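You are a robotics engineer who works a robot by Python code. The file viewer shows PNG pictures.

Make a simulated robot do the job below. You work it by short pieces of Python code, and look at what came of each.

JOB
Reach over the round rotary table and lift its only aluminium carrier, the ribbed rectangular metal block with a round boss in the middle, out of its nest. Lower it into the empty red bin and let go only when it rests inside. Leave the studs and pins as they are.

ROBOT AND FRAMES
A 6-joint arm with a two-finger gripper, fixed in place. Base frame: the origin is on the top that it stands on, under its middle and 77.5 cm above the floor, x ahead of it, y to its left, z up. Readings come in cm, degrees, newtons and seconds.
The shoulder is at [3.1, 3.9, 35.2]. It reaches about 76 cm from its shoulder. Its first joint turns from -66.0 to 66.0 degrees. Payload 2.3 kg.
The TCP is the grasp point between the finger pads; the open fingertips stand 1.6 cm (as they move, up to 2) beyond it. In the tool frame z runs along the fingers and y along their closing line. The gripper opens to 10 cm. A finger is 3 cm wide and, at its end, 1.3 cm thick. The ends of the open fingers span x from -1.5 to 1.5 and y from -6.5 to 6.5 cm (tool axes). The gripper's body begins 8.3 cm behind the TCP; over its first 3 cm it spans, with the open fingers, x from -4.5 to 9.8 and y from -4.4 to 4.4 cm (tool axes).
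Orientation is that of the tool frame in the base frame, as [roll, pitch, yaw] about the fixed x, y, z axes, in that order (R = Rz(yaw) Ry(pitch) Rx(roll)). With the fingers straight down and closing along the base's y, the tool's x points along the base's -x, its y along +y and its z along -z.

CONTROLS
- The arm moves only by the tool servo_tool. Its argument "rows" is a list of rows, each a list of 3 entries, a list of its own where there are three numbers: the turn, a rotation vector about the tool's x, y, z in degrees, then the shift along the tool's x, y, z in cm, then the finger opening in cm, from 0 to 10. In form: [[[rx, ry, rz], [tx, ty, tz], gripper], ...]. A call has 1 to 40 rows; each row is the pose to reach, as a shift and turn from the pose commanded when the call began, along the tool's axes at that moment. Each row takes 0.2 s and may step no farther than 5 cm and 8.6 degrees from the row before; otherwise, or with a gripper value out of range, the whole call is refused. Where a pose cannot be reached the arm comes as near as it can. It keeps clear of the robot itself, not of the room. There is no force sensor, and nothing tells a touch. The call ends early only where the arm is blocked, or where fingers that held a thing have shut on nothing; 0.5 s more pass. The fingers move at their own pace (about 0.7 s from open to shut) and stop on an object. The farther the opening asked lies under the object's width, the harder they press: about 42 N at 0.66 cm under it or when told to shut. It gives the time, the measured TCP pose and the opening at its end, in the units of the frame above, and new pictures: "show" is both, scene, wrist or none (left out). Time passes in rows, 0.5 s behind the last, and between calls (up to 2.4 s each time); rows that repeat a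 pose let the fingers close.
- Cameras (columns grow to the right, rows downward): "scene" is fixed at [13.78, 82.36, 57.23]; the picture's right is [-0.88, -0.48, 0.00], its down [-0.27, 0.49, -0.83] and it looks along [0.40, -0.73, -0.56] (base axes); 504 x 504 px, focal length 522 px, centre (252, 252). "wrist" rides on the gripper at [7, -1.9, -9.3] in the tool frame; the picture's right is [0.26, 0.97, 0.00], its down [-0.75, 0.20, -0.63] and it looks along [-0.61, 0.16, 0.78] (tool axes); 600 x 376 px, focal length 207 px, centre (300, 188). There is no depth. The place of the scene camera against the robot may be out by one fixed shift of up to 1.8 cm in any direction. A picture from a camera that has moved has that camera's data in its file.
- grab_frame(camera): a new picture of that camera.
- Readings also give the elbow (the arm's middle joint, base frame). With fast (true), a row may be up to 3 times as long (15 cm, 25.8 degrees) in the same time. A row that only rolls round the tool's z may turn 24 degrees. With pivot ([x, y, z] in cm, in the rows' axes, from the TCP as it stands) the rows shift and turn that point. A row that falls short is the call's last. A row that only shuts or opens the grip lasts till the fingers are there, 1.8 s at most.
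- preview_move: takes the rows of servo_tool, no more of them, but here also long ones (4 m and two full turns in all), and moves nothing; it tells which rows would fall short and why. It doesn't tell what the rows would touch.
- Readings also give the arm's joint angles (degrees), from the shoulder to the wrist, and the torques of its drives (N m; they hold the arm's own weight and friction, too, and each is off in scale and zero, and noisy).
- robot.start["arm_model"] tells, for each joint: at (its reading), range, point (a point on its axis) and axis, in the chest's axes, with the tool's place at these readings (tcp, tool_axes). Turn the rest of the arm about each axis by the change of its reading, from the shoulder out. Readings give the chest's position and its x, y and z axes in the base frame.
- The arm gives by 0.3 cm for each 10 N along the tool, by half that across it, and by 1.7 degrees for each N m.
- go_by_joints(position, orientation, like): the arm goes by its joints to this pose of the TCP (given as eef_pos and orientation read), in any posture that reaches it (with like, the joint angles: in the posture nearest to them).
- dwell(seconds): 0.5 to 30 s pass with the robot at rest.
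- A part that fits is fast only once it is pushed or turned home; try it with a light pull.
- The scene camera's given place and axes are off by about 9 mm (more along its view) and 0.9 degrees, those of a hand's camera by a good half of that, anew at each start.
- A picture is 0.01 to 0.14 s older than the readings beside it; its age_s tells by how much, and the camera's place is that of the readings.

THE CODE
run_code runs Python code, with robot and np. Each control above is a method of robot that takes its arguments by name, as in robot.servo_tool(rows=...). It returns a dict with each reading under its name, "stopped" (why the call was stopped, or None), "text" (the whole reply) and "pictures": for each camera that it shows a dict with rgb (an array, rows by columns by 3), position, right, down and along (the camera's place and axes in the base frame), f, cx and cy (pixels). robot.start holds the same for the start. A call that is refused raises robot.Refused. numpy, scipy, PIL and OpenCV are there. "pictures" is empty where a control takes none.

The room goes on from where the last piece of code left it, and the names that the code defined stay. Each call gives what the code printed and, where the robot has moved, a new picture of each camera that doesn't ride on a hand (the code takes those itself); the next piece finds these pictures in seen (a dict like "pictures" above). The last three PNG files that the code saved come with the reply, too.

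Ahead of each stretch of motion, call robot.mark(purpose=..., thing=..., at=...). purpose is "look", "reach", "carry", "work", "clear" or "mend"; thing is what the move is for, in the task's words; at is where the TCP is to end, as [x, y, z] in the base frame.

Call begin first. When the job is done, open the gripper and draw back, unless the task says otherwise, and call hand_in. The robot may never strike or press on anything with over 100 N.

Request:
begin()

```text
The code runs in /workdir/runs/start0.
time: 0.0
eef_pos: [19.91, 25.1, 36.75]
orientation: [179.9, 0.0, 180.0]
gripper_width: 10.02
joint angles: [-51.6, 1.7, 0.0, 110.7, 0.0, 67.6, 51.6]
joint torques: [-0.33, -4.82, -0.36, -3.62, 0.03, -0.01, -0.04]
elbow: [5.36, 6.72, 64.68]
chest position: [0.01, 0.01, 35.38]
chest axes: [[1.0, 0.0, 0.0], [0.0, 1.0, 0.0], [0.0, 0.0, 1.0]]
at 0 s; pictures: scene
```

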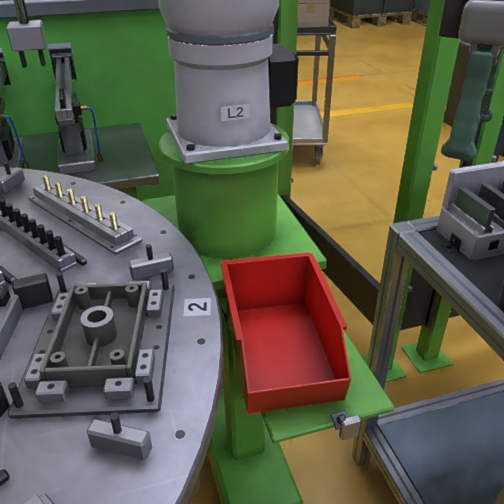

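```python
from PIL import Image
import pprint
s=robot.start
for k,v in s.items():
    if k!='pictures': print(k, v)
sc=robot.grab_frame(camera='scene'); w=robot.grab_frame(camera='wrist')
S0=sc['pictures']['scene']; W0=w['pictures']['wrist']
for p in (S0,W0): print({k:v for k,v in p.items() if k!='rgb'})
Image.fromarray(S0['rgb']).resize((1512,1512),Image.LANCZOS).save('s0.png')
Image.fromarray(W0['rgb']).resize((1800,1128),Image.LANCZOS).save('w0.png')
Image.fromarray(S0['rgb']).crop((0,250,200,450)).resize((1200,1200),Image.LANCZOS).save('s0c.png')
```

```text
stopped None
text time: 0.0
eef_pos: [19.91, 25.1, 36.75]
orientation: [179.9, 0.0, 180.0]
gripper_width: 10.02
joint angles: [-51.6, 1.7, 0.0, 110.7, 0.0, 67.6, 51.6]
joint torques: [-0.33, -4.82, -0.36, -3.62, 0.03, -0.01, -0.04]
elbow: [5.36, 6.72, 64.68]
chest position: [0.01, 0.01, 35.38]
chest axes: [[1.0, 0.0, 0.0], [0.0, 1.0, 0.0], [0.0, 0.0, 1.0]]
time 0.0
eef_pos [19.91, 25.1, 36.75]
orientation [179.9, 0.0, 180.0]
gripper_width 10.02
joint angles [-51.6, 1.7, 0.0, 110.7, 0.0, 67.6, 51.6]
joint torques [-0.33, -4.82, -0.36, -3.62, 0.03, -0.01, -0.04]
elbow [5.36, 6.72, 64.68]
chest position [0.01, 0.01, 35.38]
chest axes [[1.0, 0.0, 0.0], [0.0, 1.0, 0.0], [0.0, 0.0, 1.0]]
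arm_model {'at': [-51.56, 1.73, 0.0, 110.65, 0.0, 67.62, 51.55], 'range': [[-64.0, 64.0], [-84.0, 118.0], [0.0, 0.0], [2.0, 147.0], [-164.0, 164.0], [-115.0, 115.0], [-172.0, 172.0]], 'point': [[0.0, 0.0, -11.2], [3.11, 3.92, 0.0], [3.28, 4.13, 8.91], [5.28, 6.66, 29.61], [10.37, 13.07, 29.06], [19.87, 25.03, 22.77], [19.87, 25.03, 16.47]], 'axis': [[0.0, 0.0, -1.0], [-0.7832, 0.6217, 0.0], [0.0, 0.0, 0.0], [-0.7832, 0.6217, 0.0], [0.5749, 0.7243, -0.3807], [-0.7832, 0.6217, 0.0], [0.0, 0.0, -1.0]], 'slides': [False, False, False, False, False, False, False], 'tcp': [19.87, 25.04, 1.47], 'tool_axes': [[-1.0, -0.0001, 0.0], [-0.0001, 1.0, 0.0], [0.0, 0.0, -1.0]]}
{'position': array([13.78, 82.36, 57.23]), 'right': array([-0.8788, -0.4771,  0.    ]), 'down': array([-0.2669,  0.4917, -0.8288]), 'along': array([ 0.3954, -0.7284, -0.5595]), 'f': 522.3, 'cx': 252.0, 'cy': 252.0, 'age_s': 0.093}
{'position': array([12.81, 22.95, 45.88]), 'right': array([-2.574e-01,  9.663e-01, -6.000e-04]), 'down': array([0.7504, 0.2003, 0.6298]), 'along': array([ 0.6087,  0.1617, -0.7767]), 'f': 207.2, 'cx': 300.0, 'cy': 188.0, 'age_s': 0.105}
at 0 s; pictures: s0.png, w0.png, s0c.png
```

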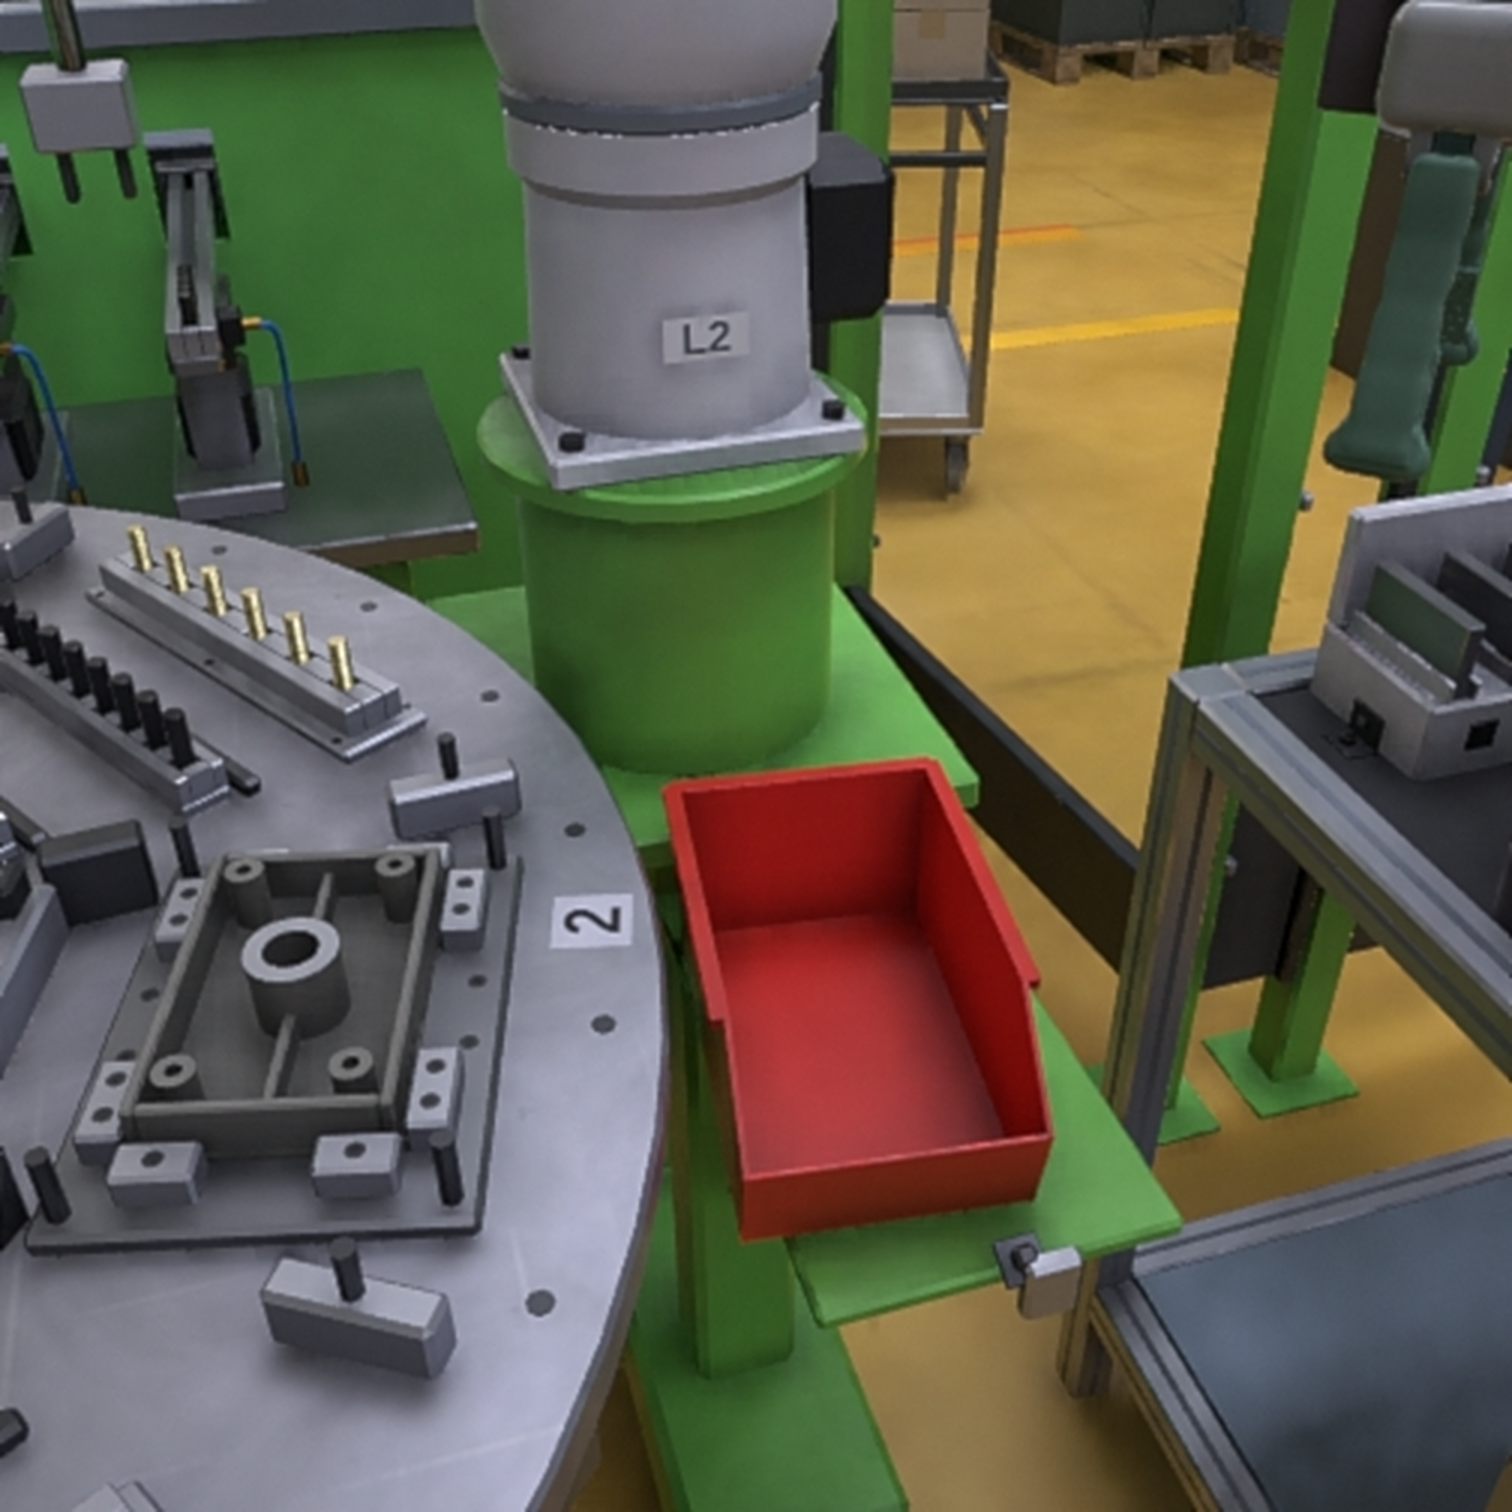

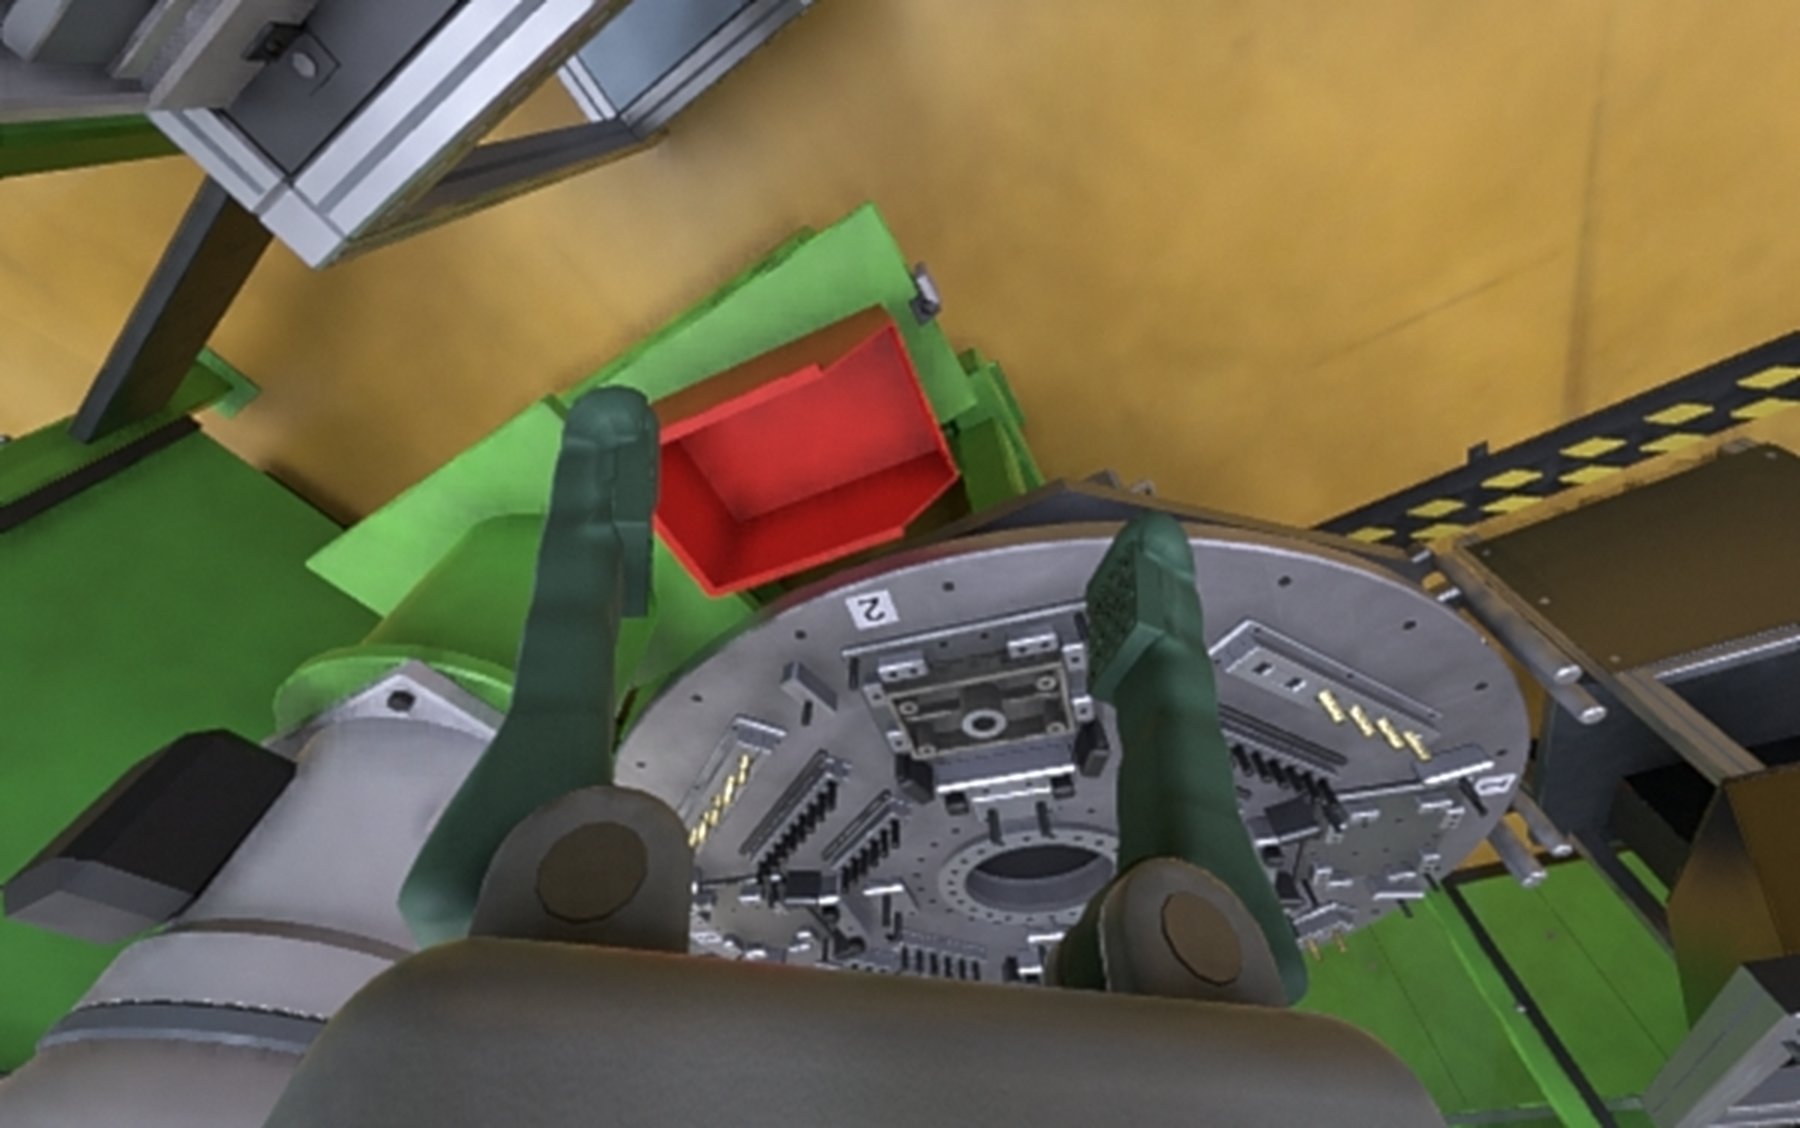

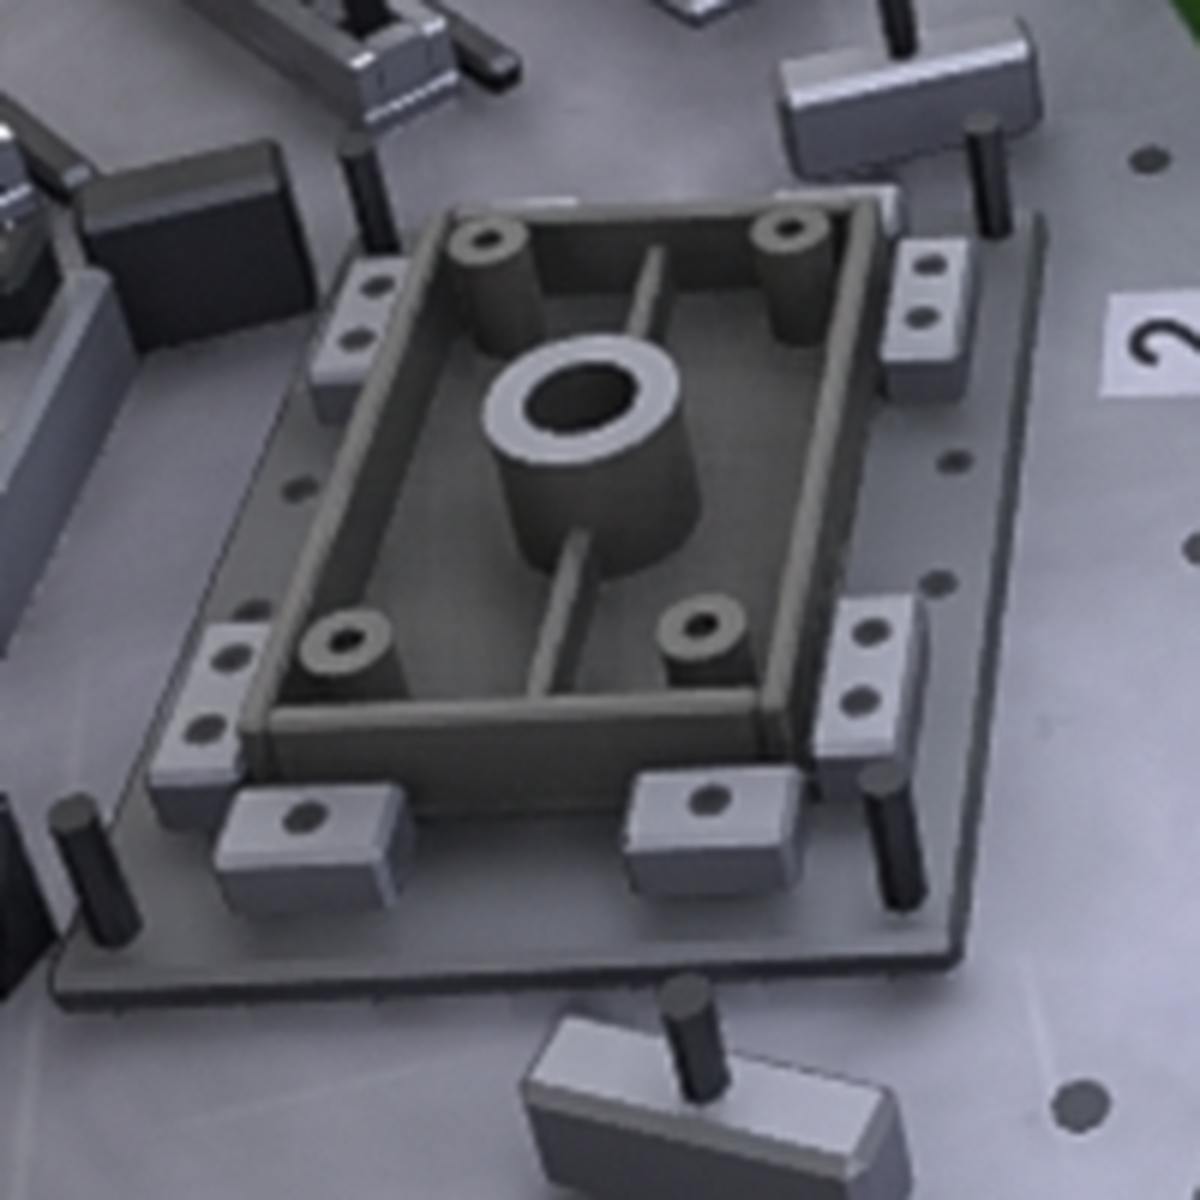

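```python
def crop(P,box,k,name):
    Image.fromarray(P['rgb']).crop(box).resize(((box[2]-box[0])*k,(box[3]-box[1])*k),Image.BICUBIC).save(name)
crop(W0,(270,185,390,285),12,'a.png')
crop(W0,(205,85,335,215),10,'b.png')
crop(S0,(205,240,375,430),7,'c.png')
```

```text
at 0 s; pictures: a.png, b.png, c.png
```

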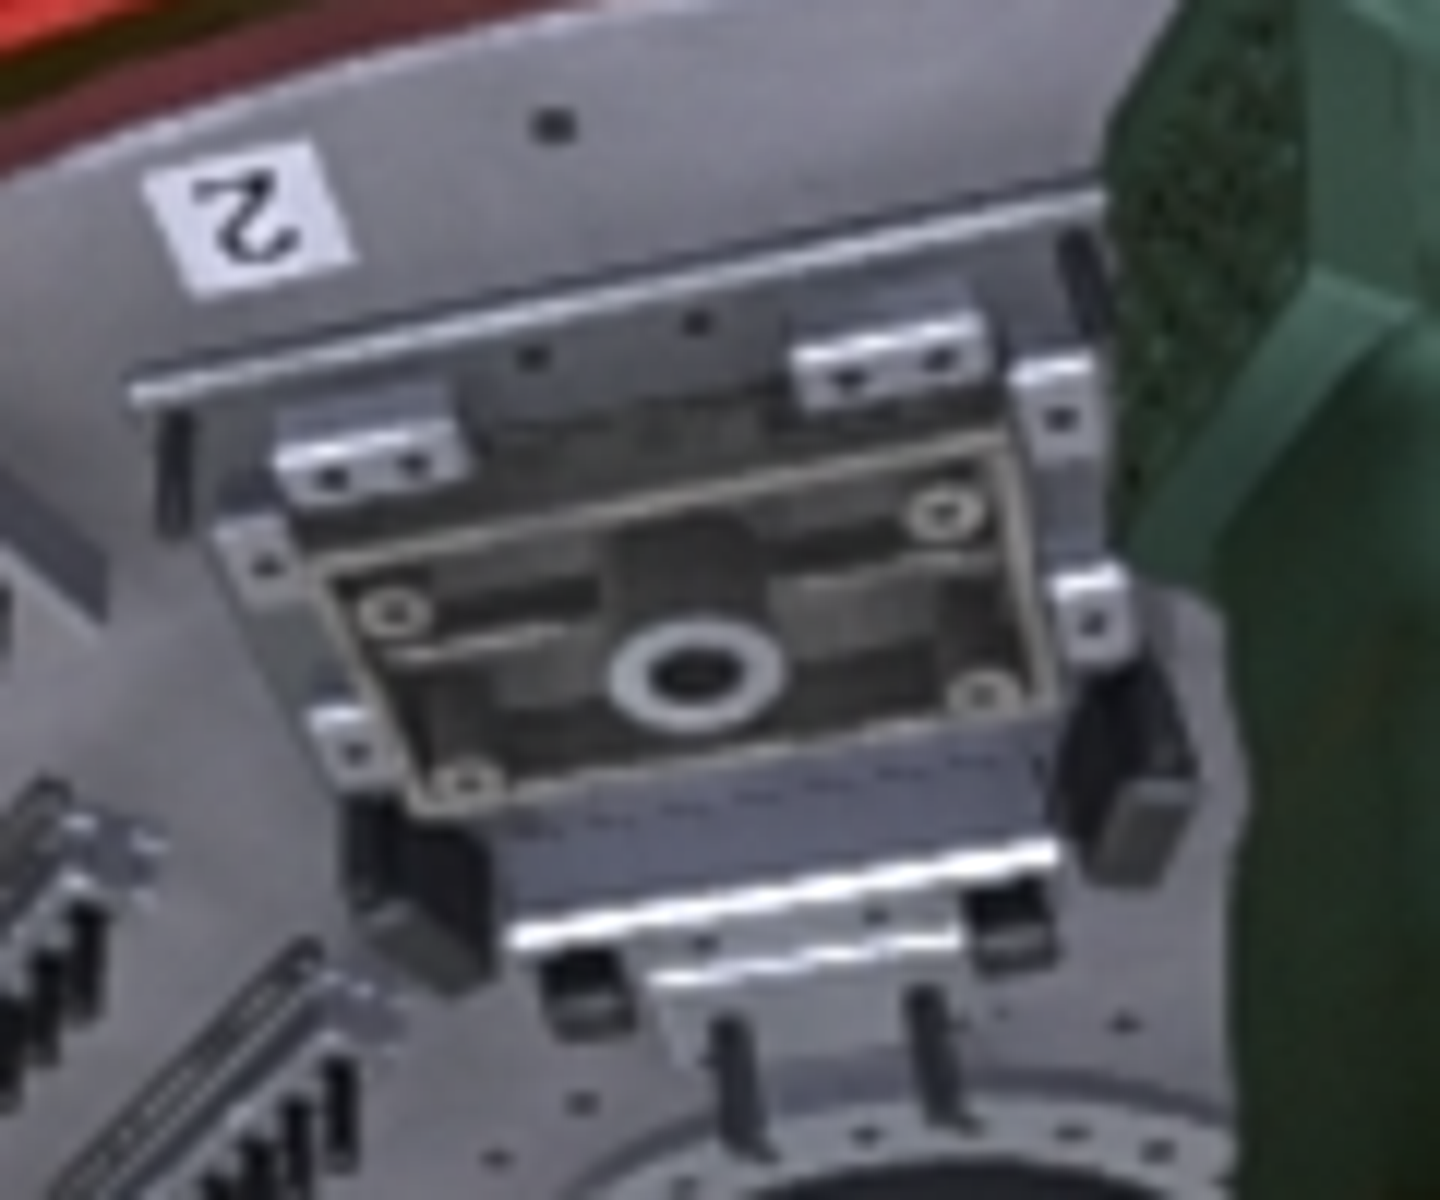

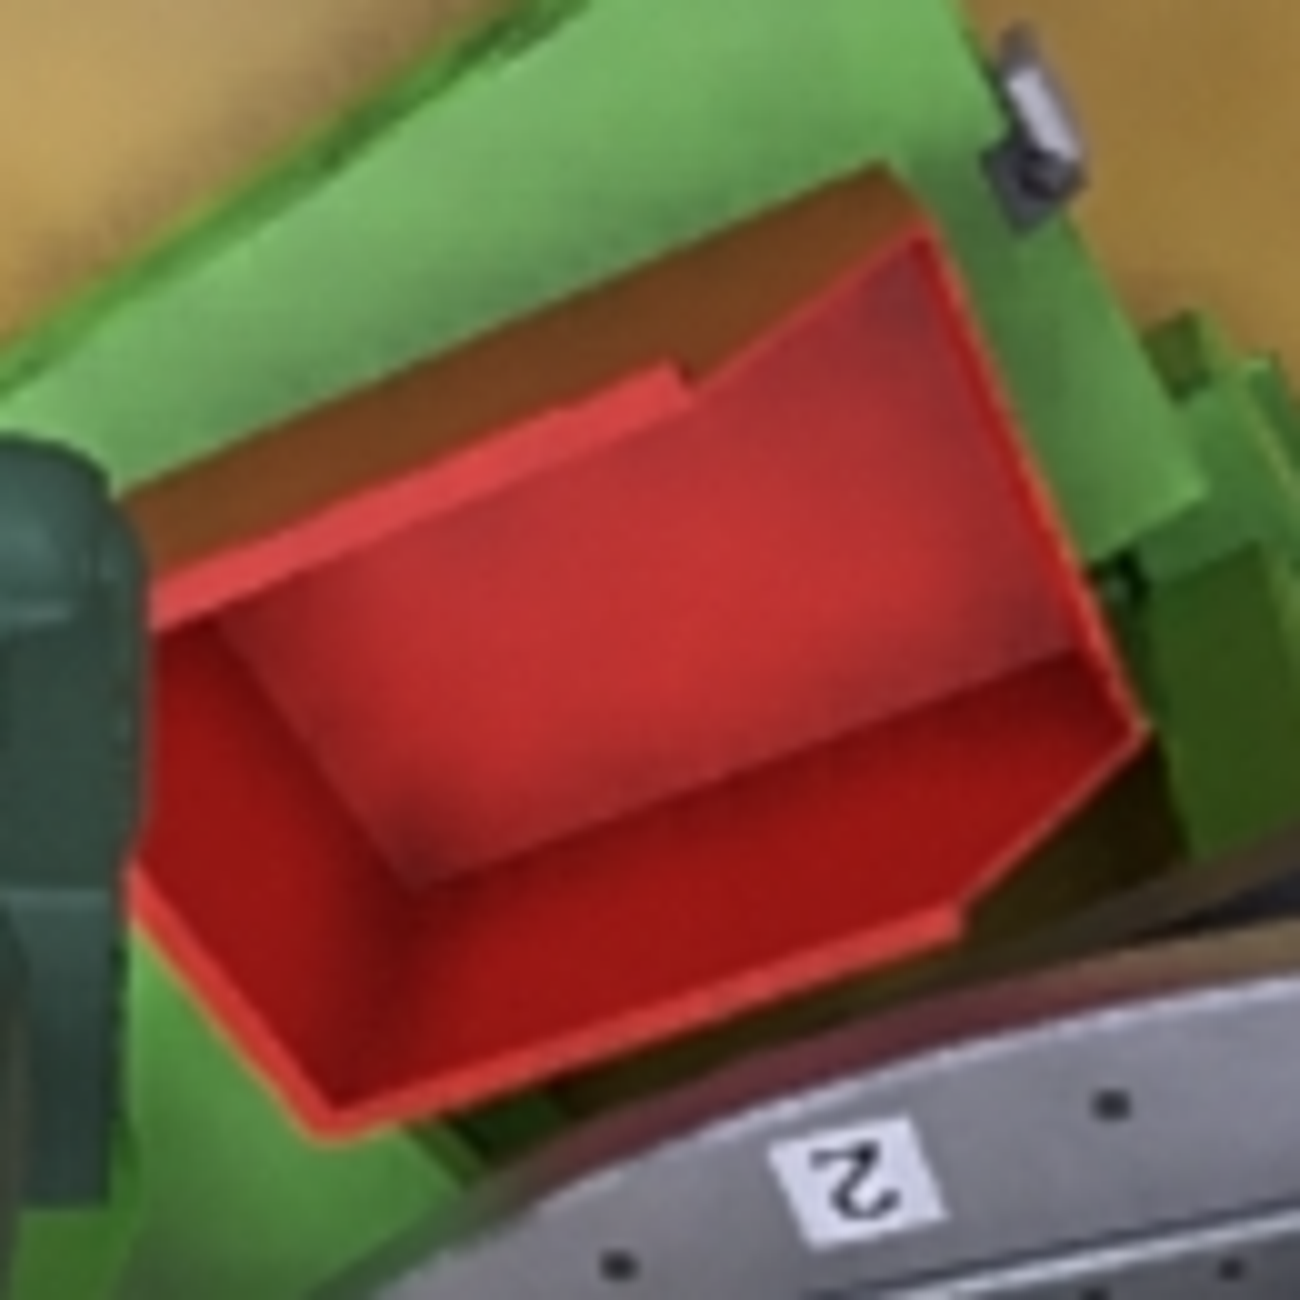

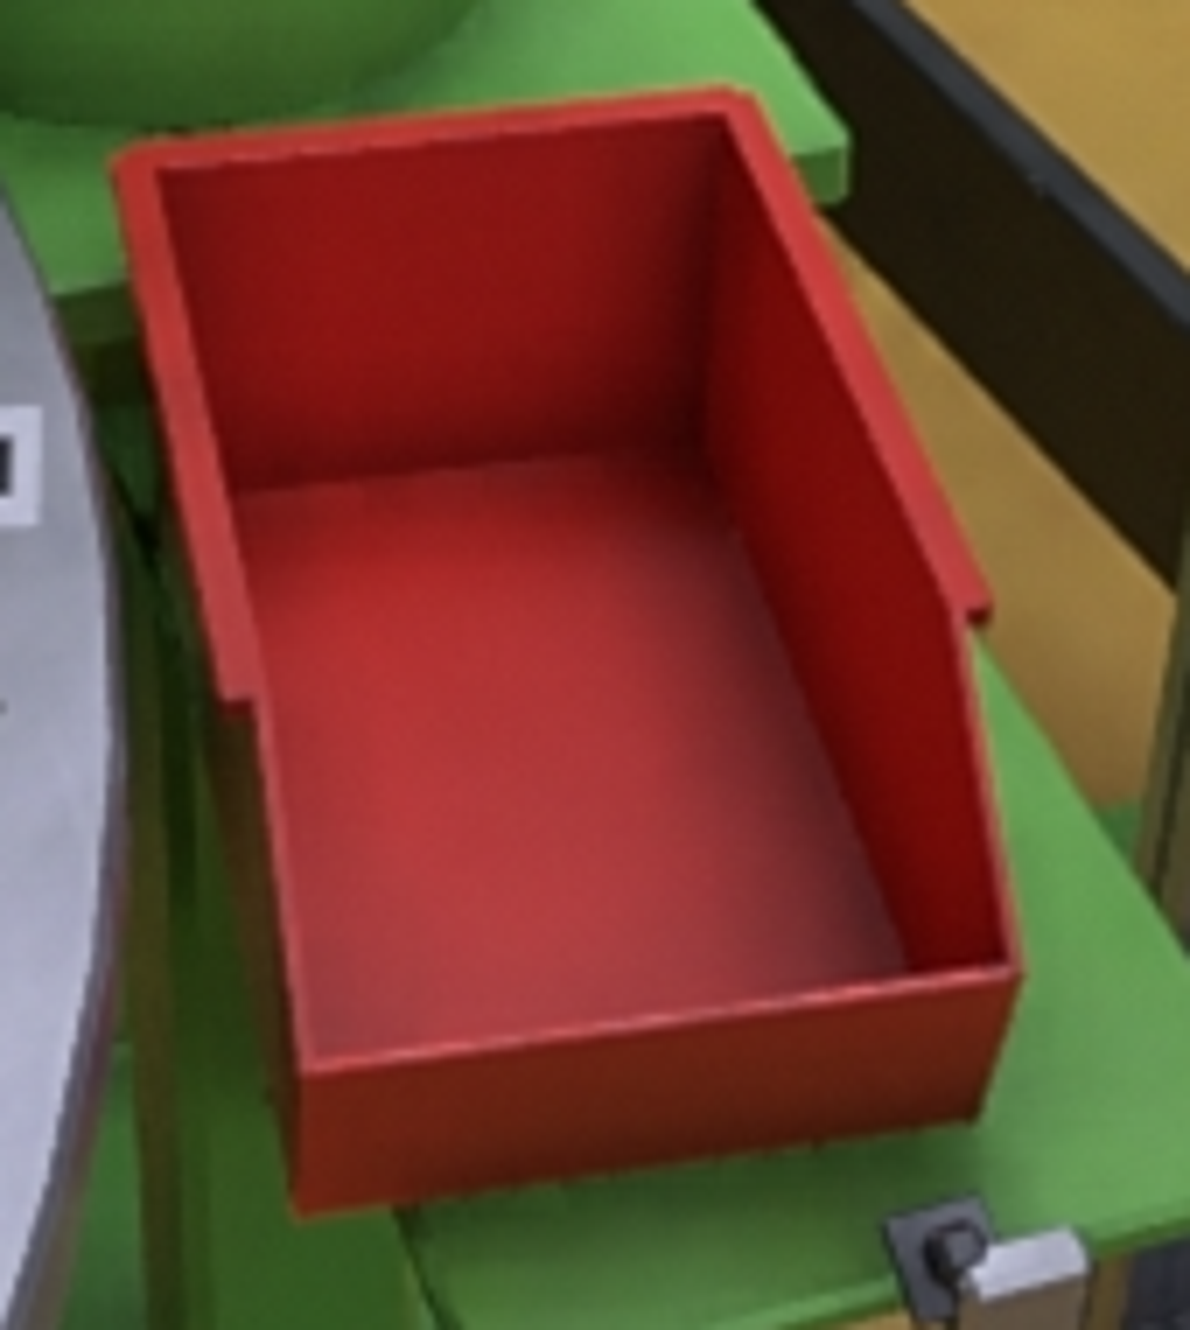

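```python
np.set_printoptions(precision=2,suppress=True,linewidth=150)
def ray(P,uv):
    d=P['along']+P['right']*(uv[0]-P['cx'])/P['f']+P['down']*(uv[1]-P['cy'])/P['f']
    return np.array(P['position'],float),d/np.linalg.norm(d)
def proj(P,X):
    d=np.array(X)-P['position']; z=d@P['along']
    return np.stack([P['cx']+P['f']*(d@P['right'])/z,P['cy']+P['f']*(d@P['down'])/z],-1)
def tri(obs):
    A=np.zeros((3,3));b=np.zeros(3)
    for P,uv in obs:
        o,d=ray(P,uv);M=np.eye(3)-np.outer(d,d);A+=M;b+=M@o
    X=np.linalg.solve(A,b)
    return X,[proj(P,X)-np.array(uv) for P,uv in obs]
def onz(P,uv,z):
    o,d=ray(P,uv);return o+d*(z-o[2])/d[2]
sa=lambda u,v:(u/6,250+v/6); wa=lambda u,v:(270+u/12,185+v/12)
sb=lambda u,v:(205+u/7,240+v/7); wb=lambda u,v:(205+u/10,85+v/10)
F={'boss':(sa(581,398),wa(697,673)),
'p1':(sa(790,229),wa(393,612)),'p2':(sa(702,627),wa(944,512)),'p3':(sa(346,641),wa(983,695)),'p4':(sa(487,240),wa(467,781)),
'l1':(sa(930,264),wa(333,479)),'l2':(sa(920,317),wa(413,464)),'l3':(sa(871,631),wa(849,379)),'l4':(sa(860,701),wa(938,360)),'l5':(sa(710,799),wa(1060,417)),'l6':(sa(306,817),wa(1094,622)),
'h1':(sa(954,461),wa(533,357)),'h2':(sa(938,583),wa(697,323)),'t1':((603.5/3,1023.5/3),wa(553,126)),'t2':(sa(1149,159),wb(618,1266)),
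'c1':(sa(875,200),wa(300,562)),'c2':(sa(785,708),wa(1010,430)),'c3':(sa(242,728),wa(1056,705)),'c4':(sa(445,208),wa(415,812)),
'bBL':(sb(157,170),wb(332,1110)),'bML':(sb(220,700),wb(962,932)),'bMR':(sb(990,606),wb(672,362)),'bFR':(sb(1018,968),wb(925,220)),'bFL':(sb(302,1070),wb(1145,735)),'bFRb':(sb(977,1120),wb(882,160))}
for k,(a,b) in F.items():
    X,r=tri([(S0,a),(W0,b)]);print(k,X,r)
```

```text
boss [59.41 43.81  8.62] [array([0.54, 0.87]), array([-0.13,  0.46])]
p1 [59.52 36.14  8.28] [array([0.61, 1.  ]), array([-0.18,  0.58])]
p2 [52.75 47.62  7.94] [array([-0.16, -0.25]), array([ 0.06, -0.15])]
p3 [59.34 51.54  7.73] [array([0.17, 0.24]), array([-0.02,  0.11])]
p4 [66.13 39.94  8.03] [array([0.73, 1.29]), array([-0.2,  0.7])]
l1 [56.99 33.99  6.66] [array([0.48, 0.74]), array([-0.14,  0.44])]
l2 [56.03 35.71  6.57] [array([0.36, 0.55]), array([-0.1 ,  0.32])]
l3 [50.68 44.71  6.28] [array([-0.31, -0.45]), array([ 0.1 , -0.27])]
l4 [49.61 46.48  6.22] [array([-0.36, -0.49]), array([ 0.11, -0.29])]
l5 [50.8  50.11  6.05] [array([-0.46, -0.64]), array([ 0.13, -0.35])]
l6 [58.08 54.48  5.78] [array([ 0.01, -0.  ]), array([ 0.01, -0.01])]
h1 [53.51 38.02  4.74] [array([0.08, 0.1 ]), array([-0.01,  0.05])]
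h2 [51.47 41.46  4.58] [array([-0.21, -0.31]), array([ 0.07, -0.19])]
t1 [47.16 36.6   3.67] [array([-0.41, -0.53]), array([ 0.13, -0.35])]
t2 [56.69 24.7   4.03] [array([0.49, 0.75]), array([-0.17,  0.49])]
c1 [58.85 33.66  7.8 ] [array([0.55, 0.9 ]), array([-0.17,  0.54])]
c2 [50.1  48.23  7.44] [array([-0.61, -0.86]), array([ 0.17, -0.49])]
c3 [60.05 54.04  7.04] [array([0.06, 0.08]), array([0.  , 0.03])]
c4 [68.39 39.17  7.66] [array([0.79, 1.42]), array([-0.22,  0.76])]
bBL [54.87 15.95  1.76] [array([0.38, 0.55]), array([-0.15,  0.39])]
bML [44.17 31.68  1.26] [array([-0.91, -1.07]), array([ 0.28, -0.77])]
bMR [30.34 21.54  2.04] [array([-2.01, -1.62]), array([ 0.56, -1.82])]
bFR [27.53 26.44 -3.3 ] [array([-3.15, -2.26]), array([ 0.82, -2.51])]
bFL [39.95 35.86 -4.04] [array([-1.58, -1.58]), array([ 0.43, -1.14])]
bFRb [28.24 25.45 -9.64] [array([-3.39, -2.44]), array([ 0.82, -2.59])]
at 0 s; pictures: none, as the robot has not moved
```

```python
from scipy.spatial.transform import Rotation as Ro
from scipy.optimize import least_squares
am=s['arm_model']; chest=np.array(s['chest position'])
def Rof(o): return Ro.from_euler('xyz',o,degrees=True).as_matrix()
cmdP=np.array(s['eef_pos']); cmdR=Rof(s['orientation'])
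def row(P,R,g,P0=None,R0=None):
    P0=cmdP if P0 is None else P0; R0=cmdR if R0 is None else R0
    return [list(map(float,Ro.from_matrix(R0.T@R).as_rotvec(degrees=True))),list(map(float,R0.T@(np.array(P)-P0))),float(g)]
def Rt(az,tilt,roll=0):
    # fingers lean outward along azimuth az by tilt; roll 0: camera on the near/under side
    return Ro.from_euler('z',az,degrees=True).as_matrix()@Ro.from_euler('y',-tilt,degrees=True).as_matrix()@np.diag([-1,1,-1.])@Ro.from_euler('z',roll,degrees=True).as_matrix()
for t in (0,30,45,50,55,60):
    r=robot.preview_move(rows=[row([59.4,43.8,8.3],Rt(36.4,t),7)])
    print(t,r['text'])
r=robot.preview_move(rows=[row([41,21,-6.5],Rt(-53,0),7)]);print(r)
```

```text
0 would fall short: row 1 (row 1: the arm is stretched; short by 17.8 cm and 12.0 degrees; no clear posture reaches the last pose from here)
30 would fall short: row 1 (row 1: the arm is stretched; short by 6.3 cm and 5.0 degrees; no clear posture reaches the last pose from here)
45 would fall short: row 1 (row 1: the arm is stretched; short by 1.1 cm and 1.0 degrees; no clear posture reaches the last pose from here)
50 every row is in reach
55 every row is in reach
60 would fall short: row 1 (row 1: joint 4 at its end (1 is at the shoulder); short by 4.6 cm and 6.0 degrees; another posture of the arm reaches the last pose)
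{'stopped': None, 'text': 'every row is in reach', 'every row is in reach': '', 'pictures': {}}
at 0 s; pictures: scene
```

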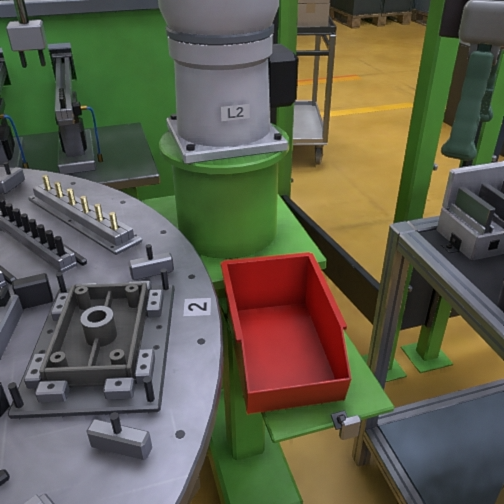

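```python
crop(S0,(384,0,504,300),5,'a.png')
crop(W0,(0,0,300,160),6,'b.png')
crop(W0,(150,100,450,340),5,'c.png')
```

```text
at 0 s; pictures: a.png, b.png, c.png
```

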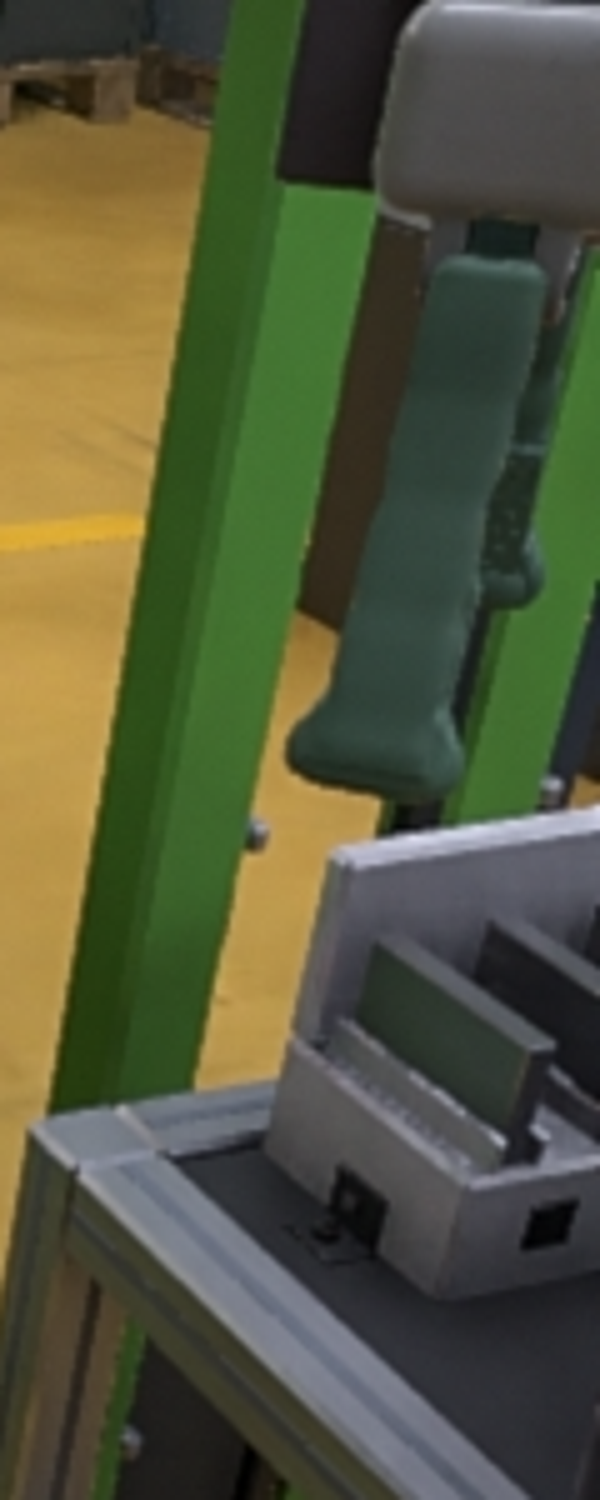

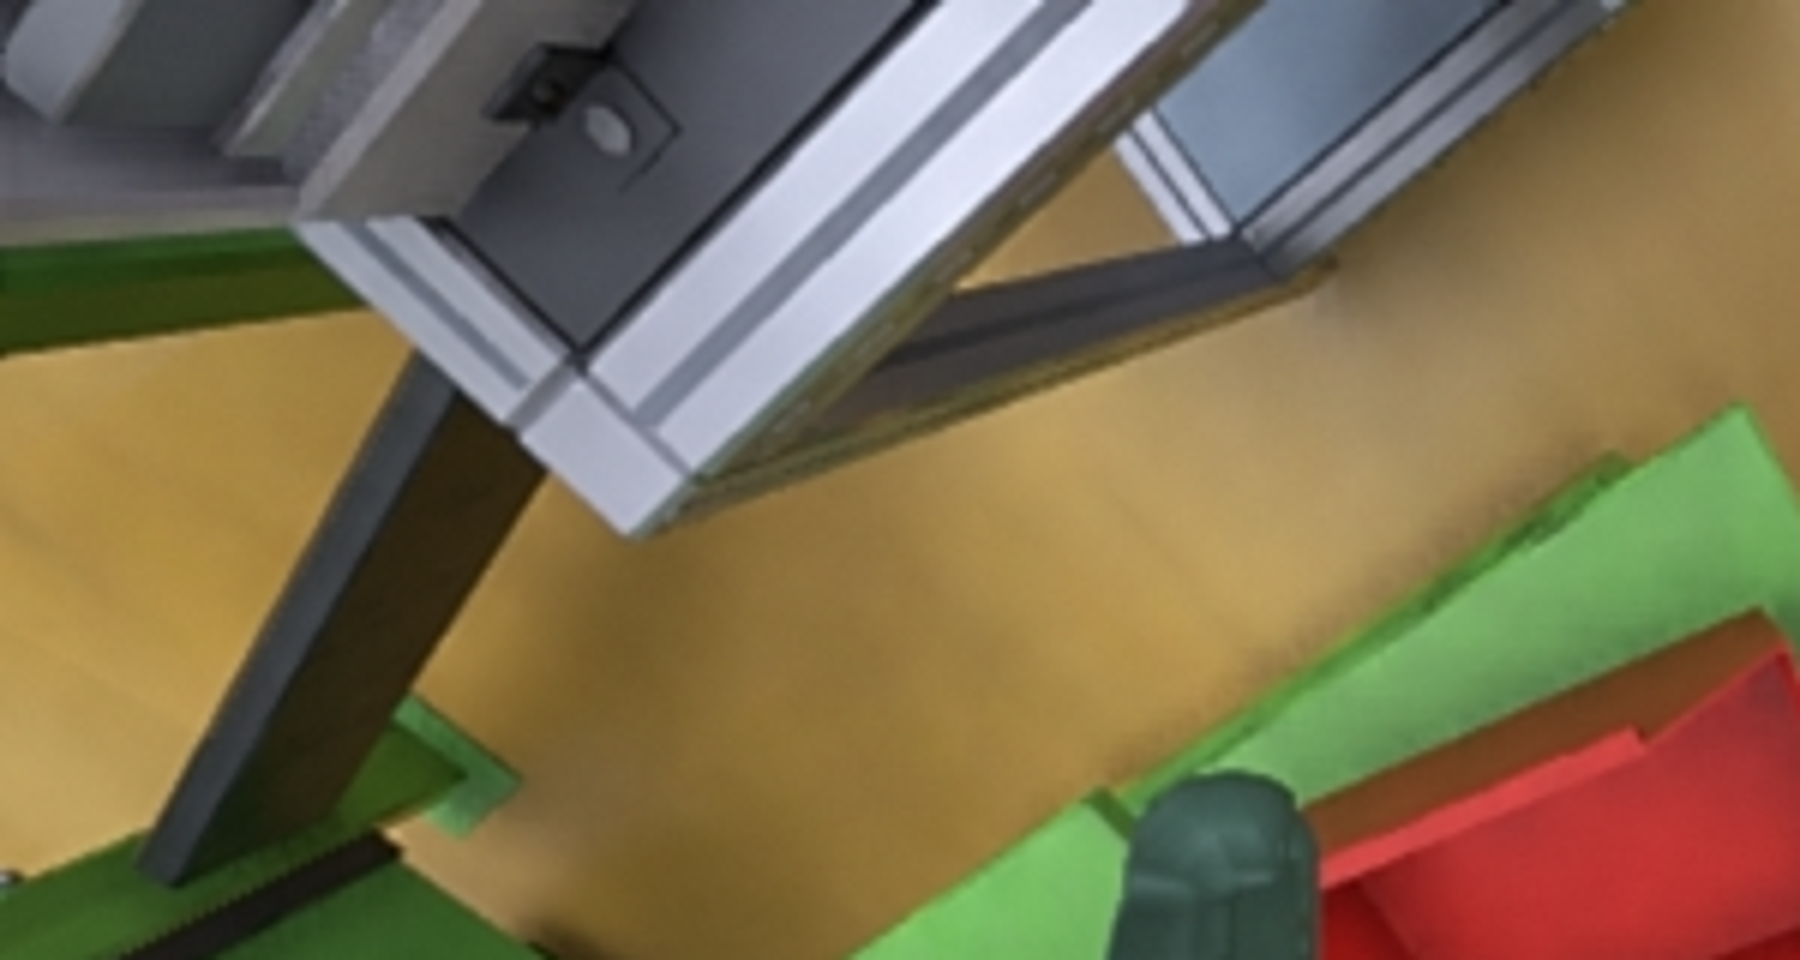

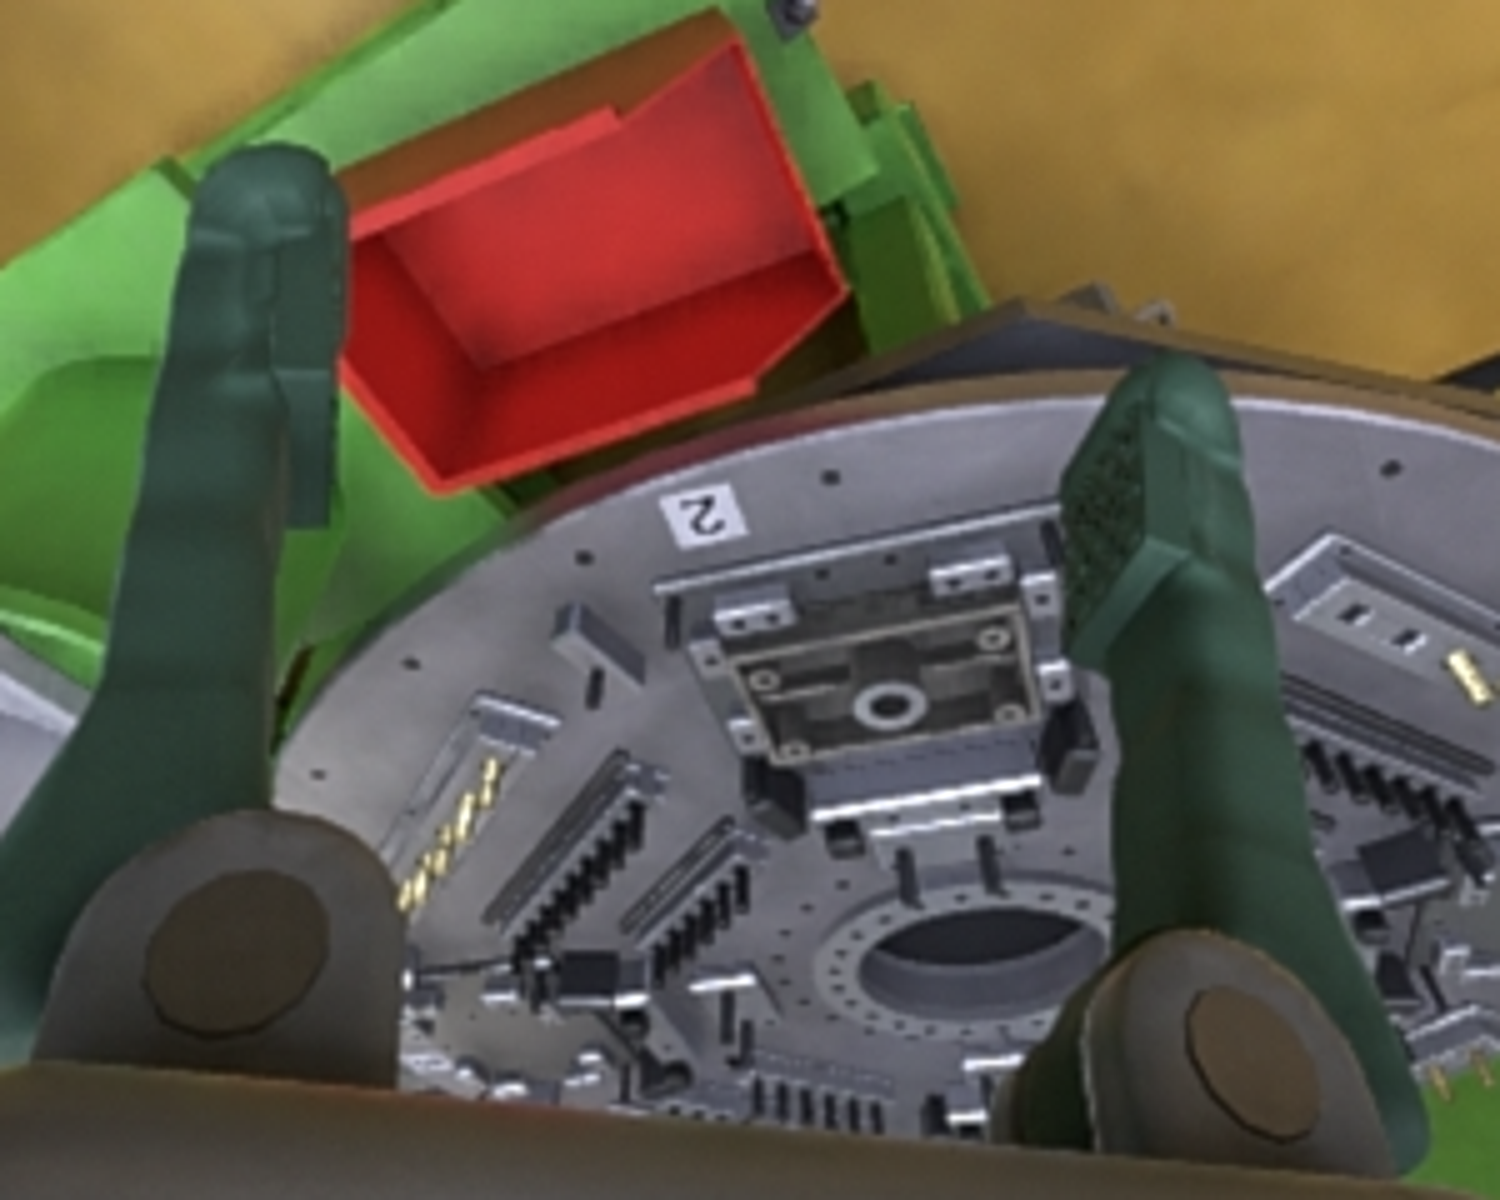

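```python
s3=lambda u,v:(u/3,v/3); s5=lambda u,v:(384+u/5,v/5); w6=lambda u,v:(u/6,v/6); wc=lambda u,v:(150+u/5,100+v/5)
F.update({'k1':(s5(28,1130),w6(632,535)),'k2':(s5(78,1168),w6(695,480)),'k3':(s5(165,1152),w6(577,360)),
'sh1':(s3(1182,1222),w6(1742,403)),'sh2':(s3(826,1322),wb(1208,492)),'bolt':(s3(833,405),s3(402,702)),'l2t':(sb(848,140),w6(1090,795)),
't3':(s3(490,695),wc(411,663)),'t4':(s3(369,606),wc(318,775))})
OBS={k:[('S',a),('W0',b)] for k,(a,b) in F.items()}
OBS['bBR']=[('S',sb(725,113))]; OBS['bMLi']=[('S',sb(268,697)),('W0',wb(958,905))]; OBS['bMRi']=[('S',sb(950,607)),('W0',wb(695,402))]
OBS['bFLb']=[('S',sb(297,1220))]; OBS['bBLf']=[('W0',wb(418,893))]; OBS['bBRf']=[('S',sb(703,447))]
OBS['t0']=[('S',s3(540,1302))]; OBS['t5']=[('W0',wc(1391,468))]
TOOL={'W0':(np.array(s['eef_pos']),Rof(s['orientation']))}
PIC={'S':S0,'W0':W0}
groups=[['p1','p2','p3','p4'],['l1','l2','l3','l4','l5','l6'],['h1','h2'],['t0','t1','t2','t3','t4','t5'],['c1','c2','c3','c4'],['bBL','bML','bMR','bBR','bMLi','bMRi'],['bFR','bFL'],['bFRb','bFLb','sh1','sh2'],['k1','k2','k3']]
known=[(np.array([19.91,25.1+5.95,36.75-1.0]),s5(375,757),2.0)]
def adj(P,x,Rtool=None):
    dp=x[:3];dr=np.radians(x[3:6])
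    if Rtool is not None: dp=Rtool@dp;dr=Rtool@dr
    M=Ro.from_rotvec(dr).as_matrix();Q=dict(P)
    Q['position']=P['position']+dp
    for k in('right','down','along'):Q[k]=M@P[k]
    return Q
def BA(extra=None,init={}):
    names=list(OBS)
    X0=[]
    for n in names:
        o=OBS[n]
        X0.append(init[n] if n in init else tri([(PIC[c],uv) for c,uv in o])[0] if len(o)>1 else onz(PIC[o[0][0]],o[0][1],0))
    def cams(x): return {c:(adj(P,x[:6]) if c=='S' else adj(P,x[6:12],TOOL[c][1])) for c,P in PIC.items()}
    def res(x):
        C=cams(x);X=dict(zip(names,x[12:].reshape(-1,3)))
        r=list(x[:3]/1.0)+list(x[3:6]/0.6)+list(x[6:9]/0.3)+list(x[9:12]/0.35)
        for n in names:
            for c,uv in OBS[n]: r+=list((proj(C[c],X[n])-uv)/0.4)
        for g in groups:
            z=np.array([X[n][2] for n in g]); r+=list((z-z.mean())/0.04)
        for n in('bBLf','bBRf'): r.append((X[n][2]-X['bFRb'][2]-0.3)/0.05)
        for Xk,uv,sg in known: r+=list((proj(C['S'],Xk)-uv)/sg)
        if extra: r+=extra(X,C)
        return np.array(r)
    o=least_squares(res,np.r_[np.zeros(12),np.ravel(X0)],loss='soft_l1')
    cov=np.linalg.inv(o.jac.T@o.jac); sd=np.sqrt(np.diag(cov))
    print('cost',o.cost,len(o.fun),'cam',o.x[:12],'sd',sd[:15])
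    return cams(o.x),dict(zip(names,o.x[12:].reshape(-1,3))),o.x[:12]
C,X,cx=BA()
for n in X: print(n,X[n])
# finger pad in tool frame
WT=dict(position=np.array([7,-1.9,-9.3]),f=W0['f'],cx=300,cy=188)
P_,R_=TOOL['W0']
WT['position']=R_.T@(C['W0']['position']-P_)
for k in('right','down','along'):WT[k]=R_.T@C['W0'][k]
for a,b in [((1150,395),(1063,480)),((1147,545),(1068,650))]:
    o=least_squares(lambda p:np.r_[proj(WT,p)-wc(*a),proj(WT,p*[-1,1,1])-wc(*b)],[1,5,0]);print(o.x,o.fun)
for a,b in [((1147,545),(333,372)),((1068,650),(330,527)),((1253,1062),(237,953))]:
    o=least_squares(lambda p:np.r_[proj(WT,p)-wc(*a),proj(WT,p*[1,-1,1])-wc(*b)],[1,5,0]);print(o.x,o.fun)
```

```text
cost 21.391722142502807 209 cam [ 1.37 -1.14 -1.34  0.45 -0.29 -0.21  0.32 -0.03 -1.04  0.01  0.17 -0.22] sd [0.44 1.59 0.7  0.24 0.26 0.39 0.3  0.3  0.49 0.21 0.25 0.37 1.18 0.7  0.77]
boss [59.37 44.2   9.01]
p1 [59.74 36.53  8.38]
p2 [52.74 48.04  8.38]
p3 [59.06 51.84  8.38]
p4 [66.04 40.32  8.38]
l1 [57.38 34.35  6.6 ]
l2 [56.36 36.11  6.59]
l3 [50.82 45.16  6.59]
l4 [49.74 46.92  6.59]
l5 [50.78 50.51  6.59]
l6 [57.75 54.73  6.59]
h1 [53.84 38.43  4.79]
h2 [51.7  41.91  4.79]
t1 [47.63 37.03  3.58]
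t2 [57.41 24.89  3.58]
c1 [59.12 34.07  7.85]
c2 [50.12 48.66  7.85]
c3 [59.62 54.3   7.85]
c4 [68.42 39.44  7.86]
bBL [55.89 15.85  0.89]
bML [44.79 32.05  0.89]
bMR [31.2  21.52  0.88]
bFR [28.26 26.56 -4.32]
bFL [40.55 36.24 -4.31]
bFRb [ 29.03  25.36 -10.98]
k1 [ 34.41 -14.41  -1.04]
k2 [ 31.76 -11.76  -1.02]
k3 [ 28.86 -14.56  -1.02]
sh1 [ 21.61  22.98 -11.  ]
sh2 [ 35.52  37.24 -11.  ]
bolt [54.48 -1.21 19.61]
l2t [43.11 -1.29 -4.79]
t3 [69.98 15.61  3.58]
t4 [84.46  9.94  3.58]
bBR [43.89  6.72  0.89]
bMLi [43.89 31.57  0.9 ]
bMRi [31.96 22.09  0.9 ]
bFLb [ 41.44  35.02 -11.  ]
bBLf [ 56.25  16.07 -10.68]
bBRf [ 43.97   6.57 -10.68]
t0 [41.38 51.3   3.58]
t5 [38.92 66.54  3.58]
[0.92 4.94 1.04] [-2.35 -1.47  2.54  1.58]
[ 0.92  4.   -2.16] [-0.26 -0.19  0.29  0.21]
[ 0.09  4.82 -1.12] [ 0.07 -0.35 -0.06  0.3 ]
[-2.07  4.78 -1.18] [-0.27  1.46  0.24 -1.29]
[ 0.34  3.55 -7.15] [-0.16  1.3   0.13 -1.1 ]
at 0 s; pictures: none, as the robot has not moved
```

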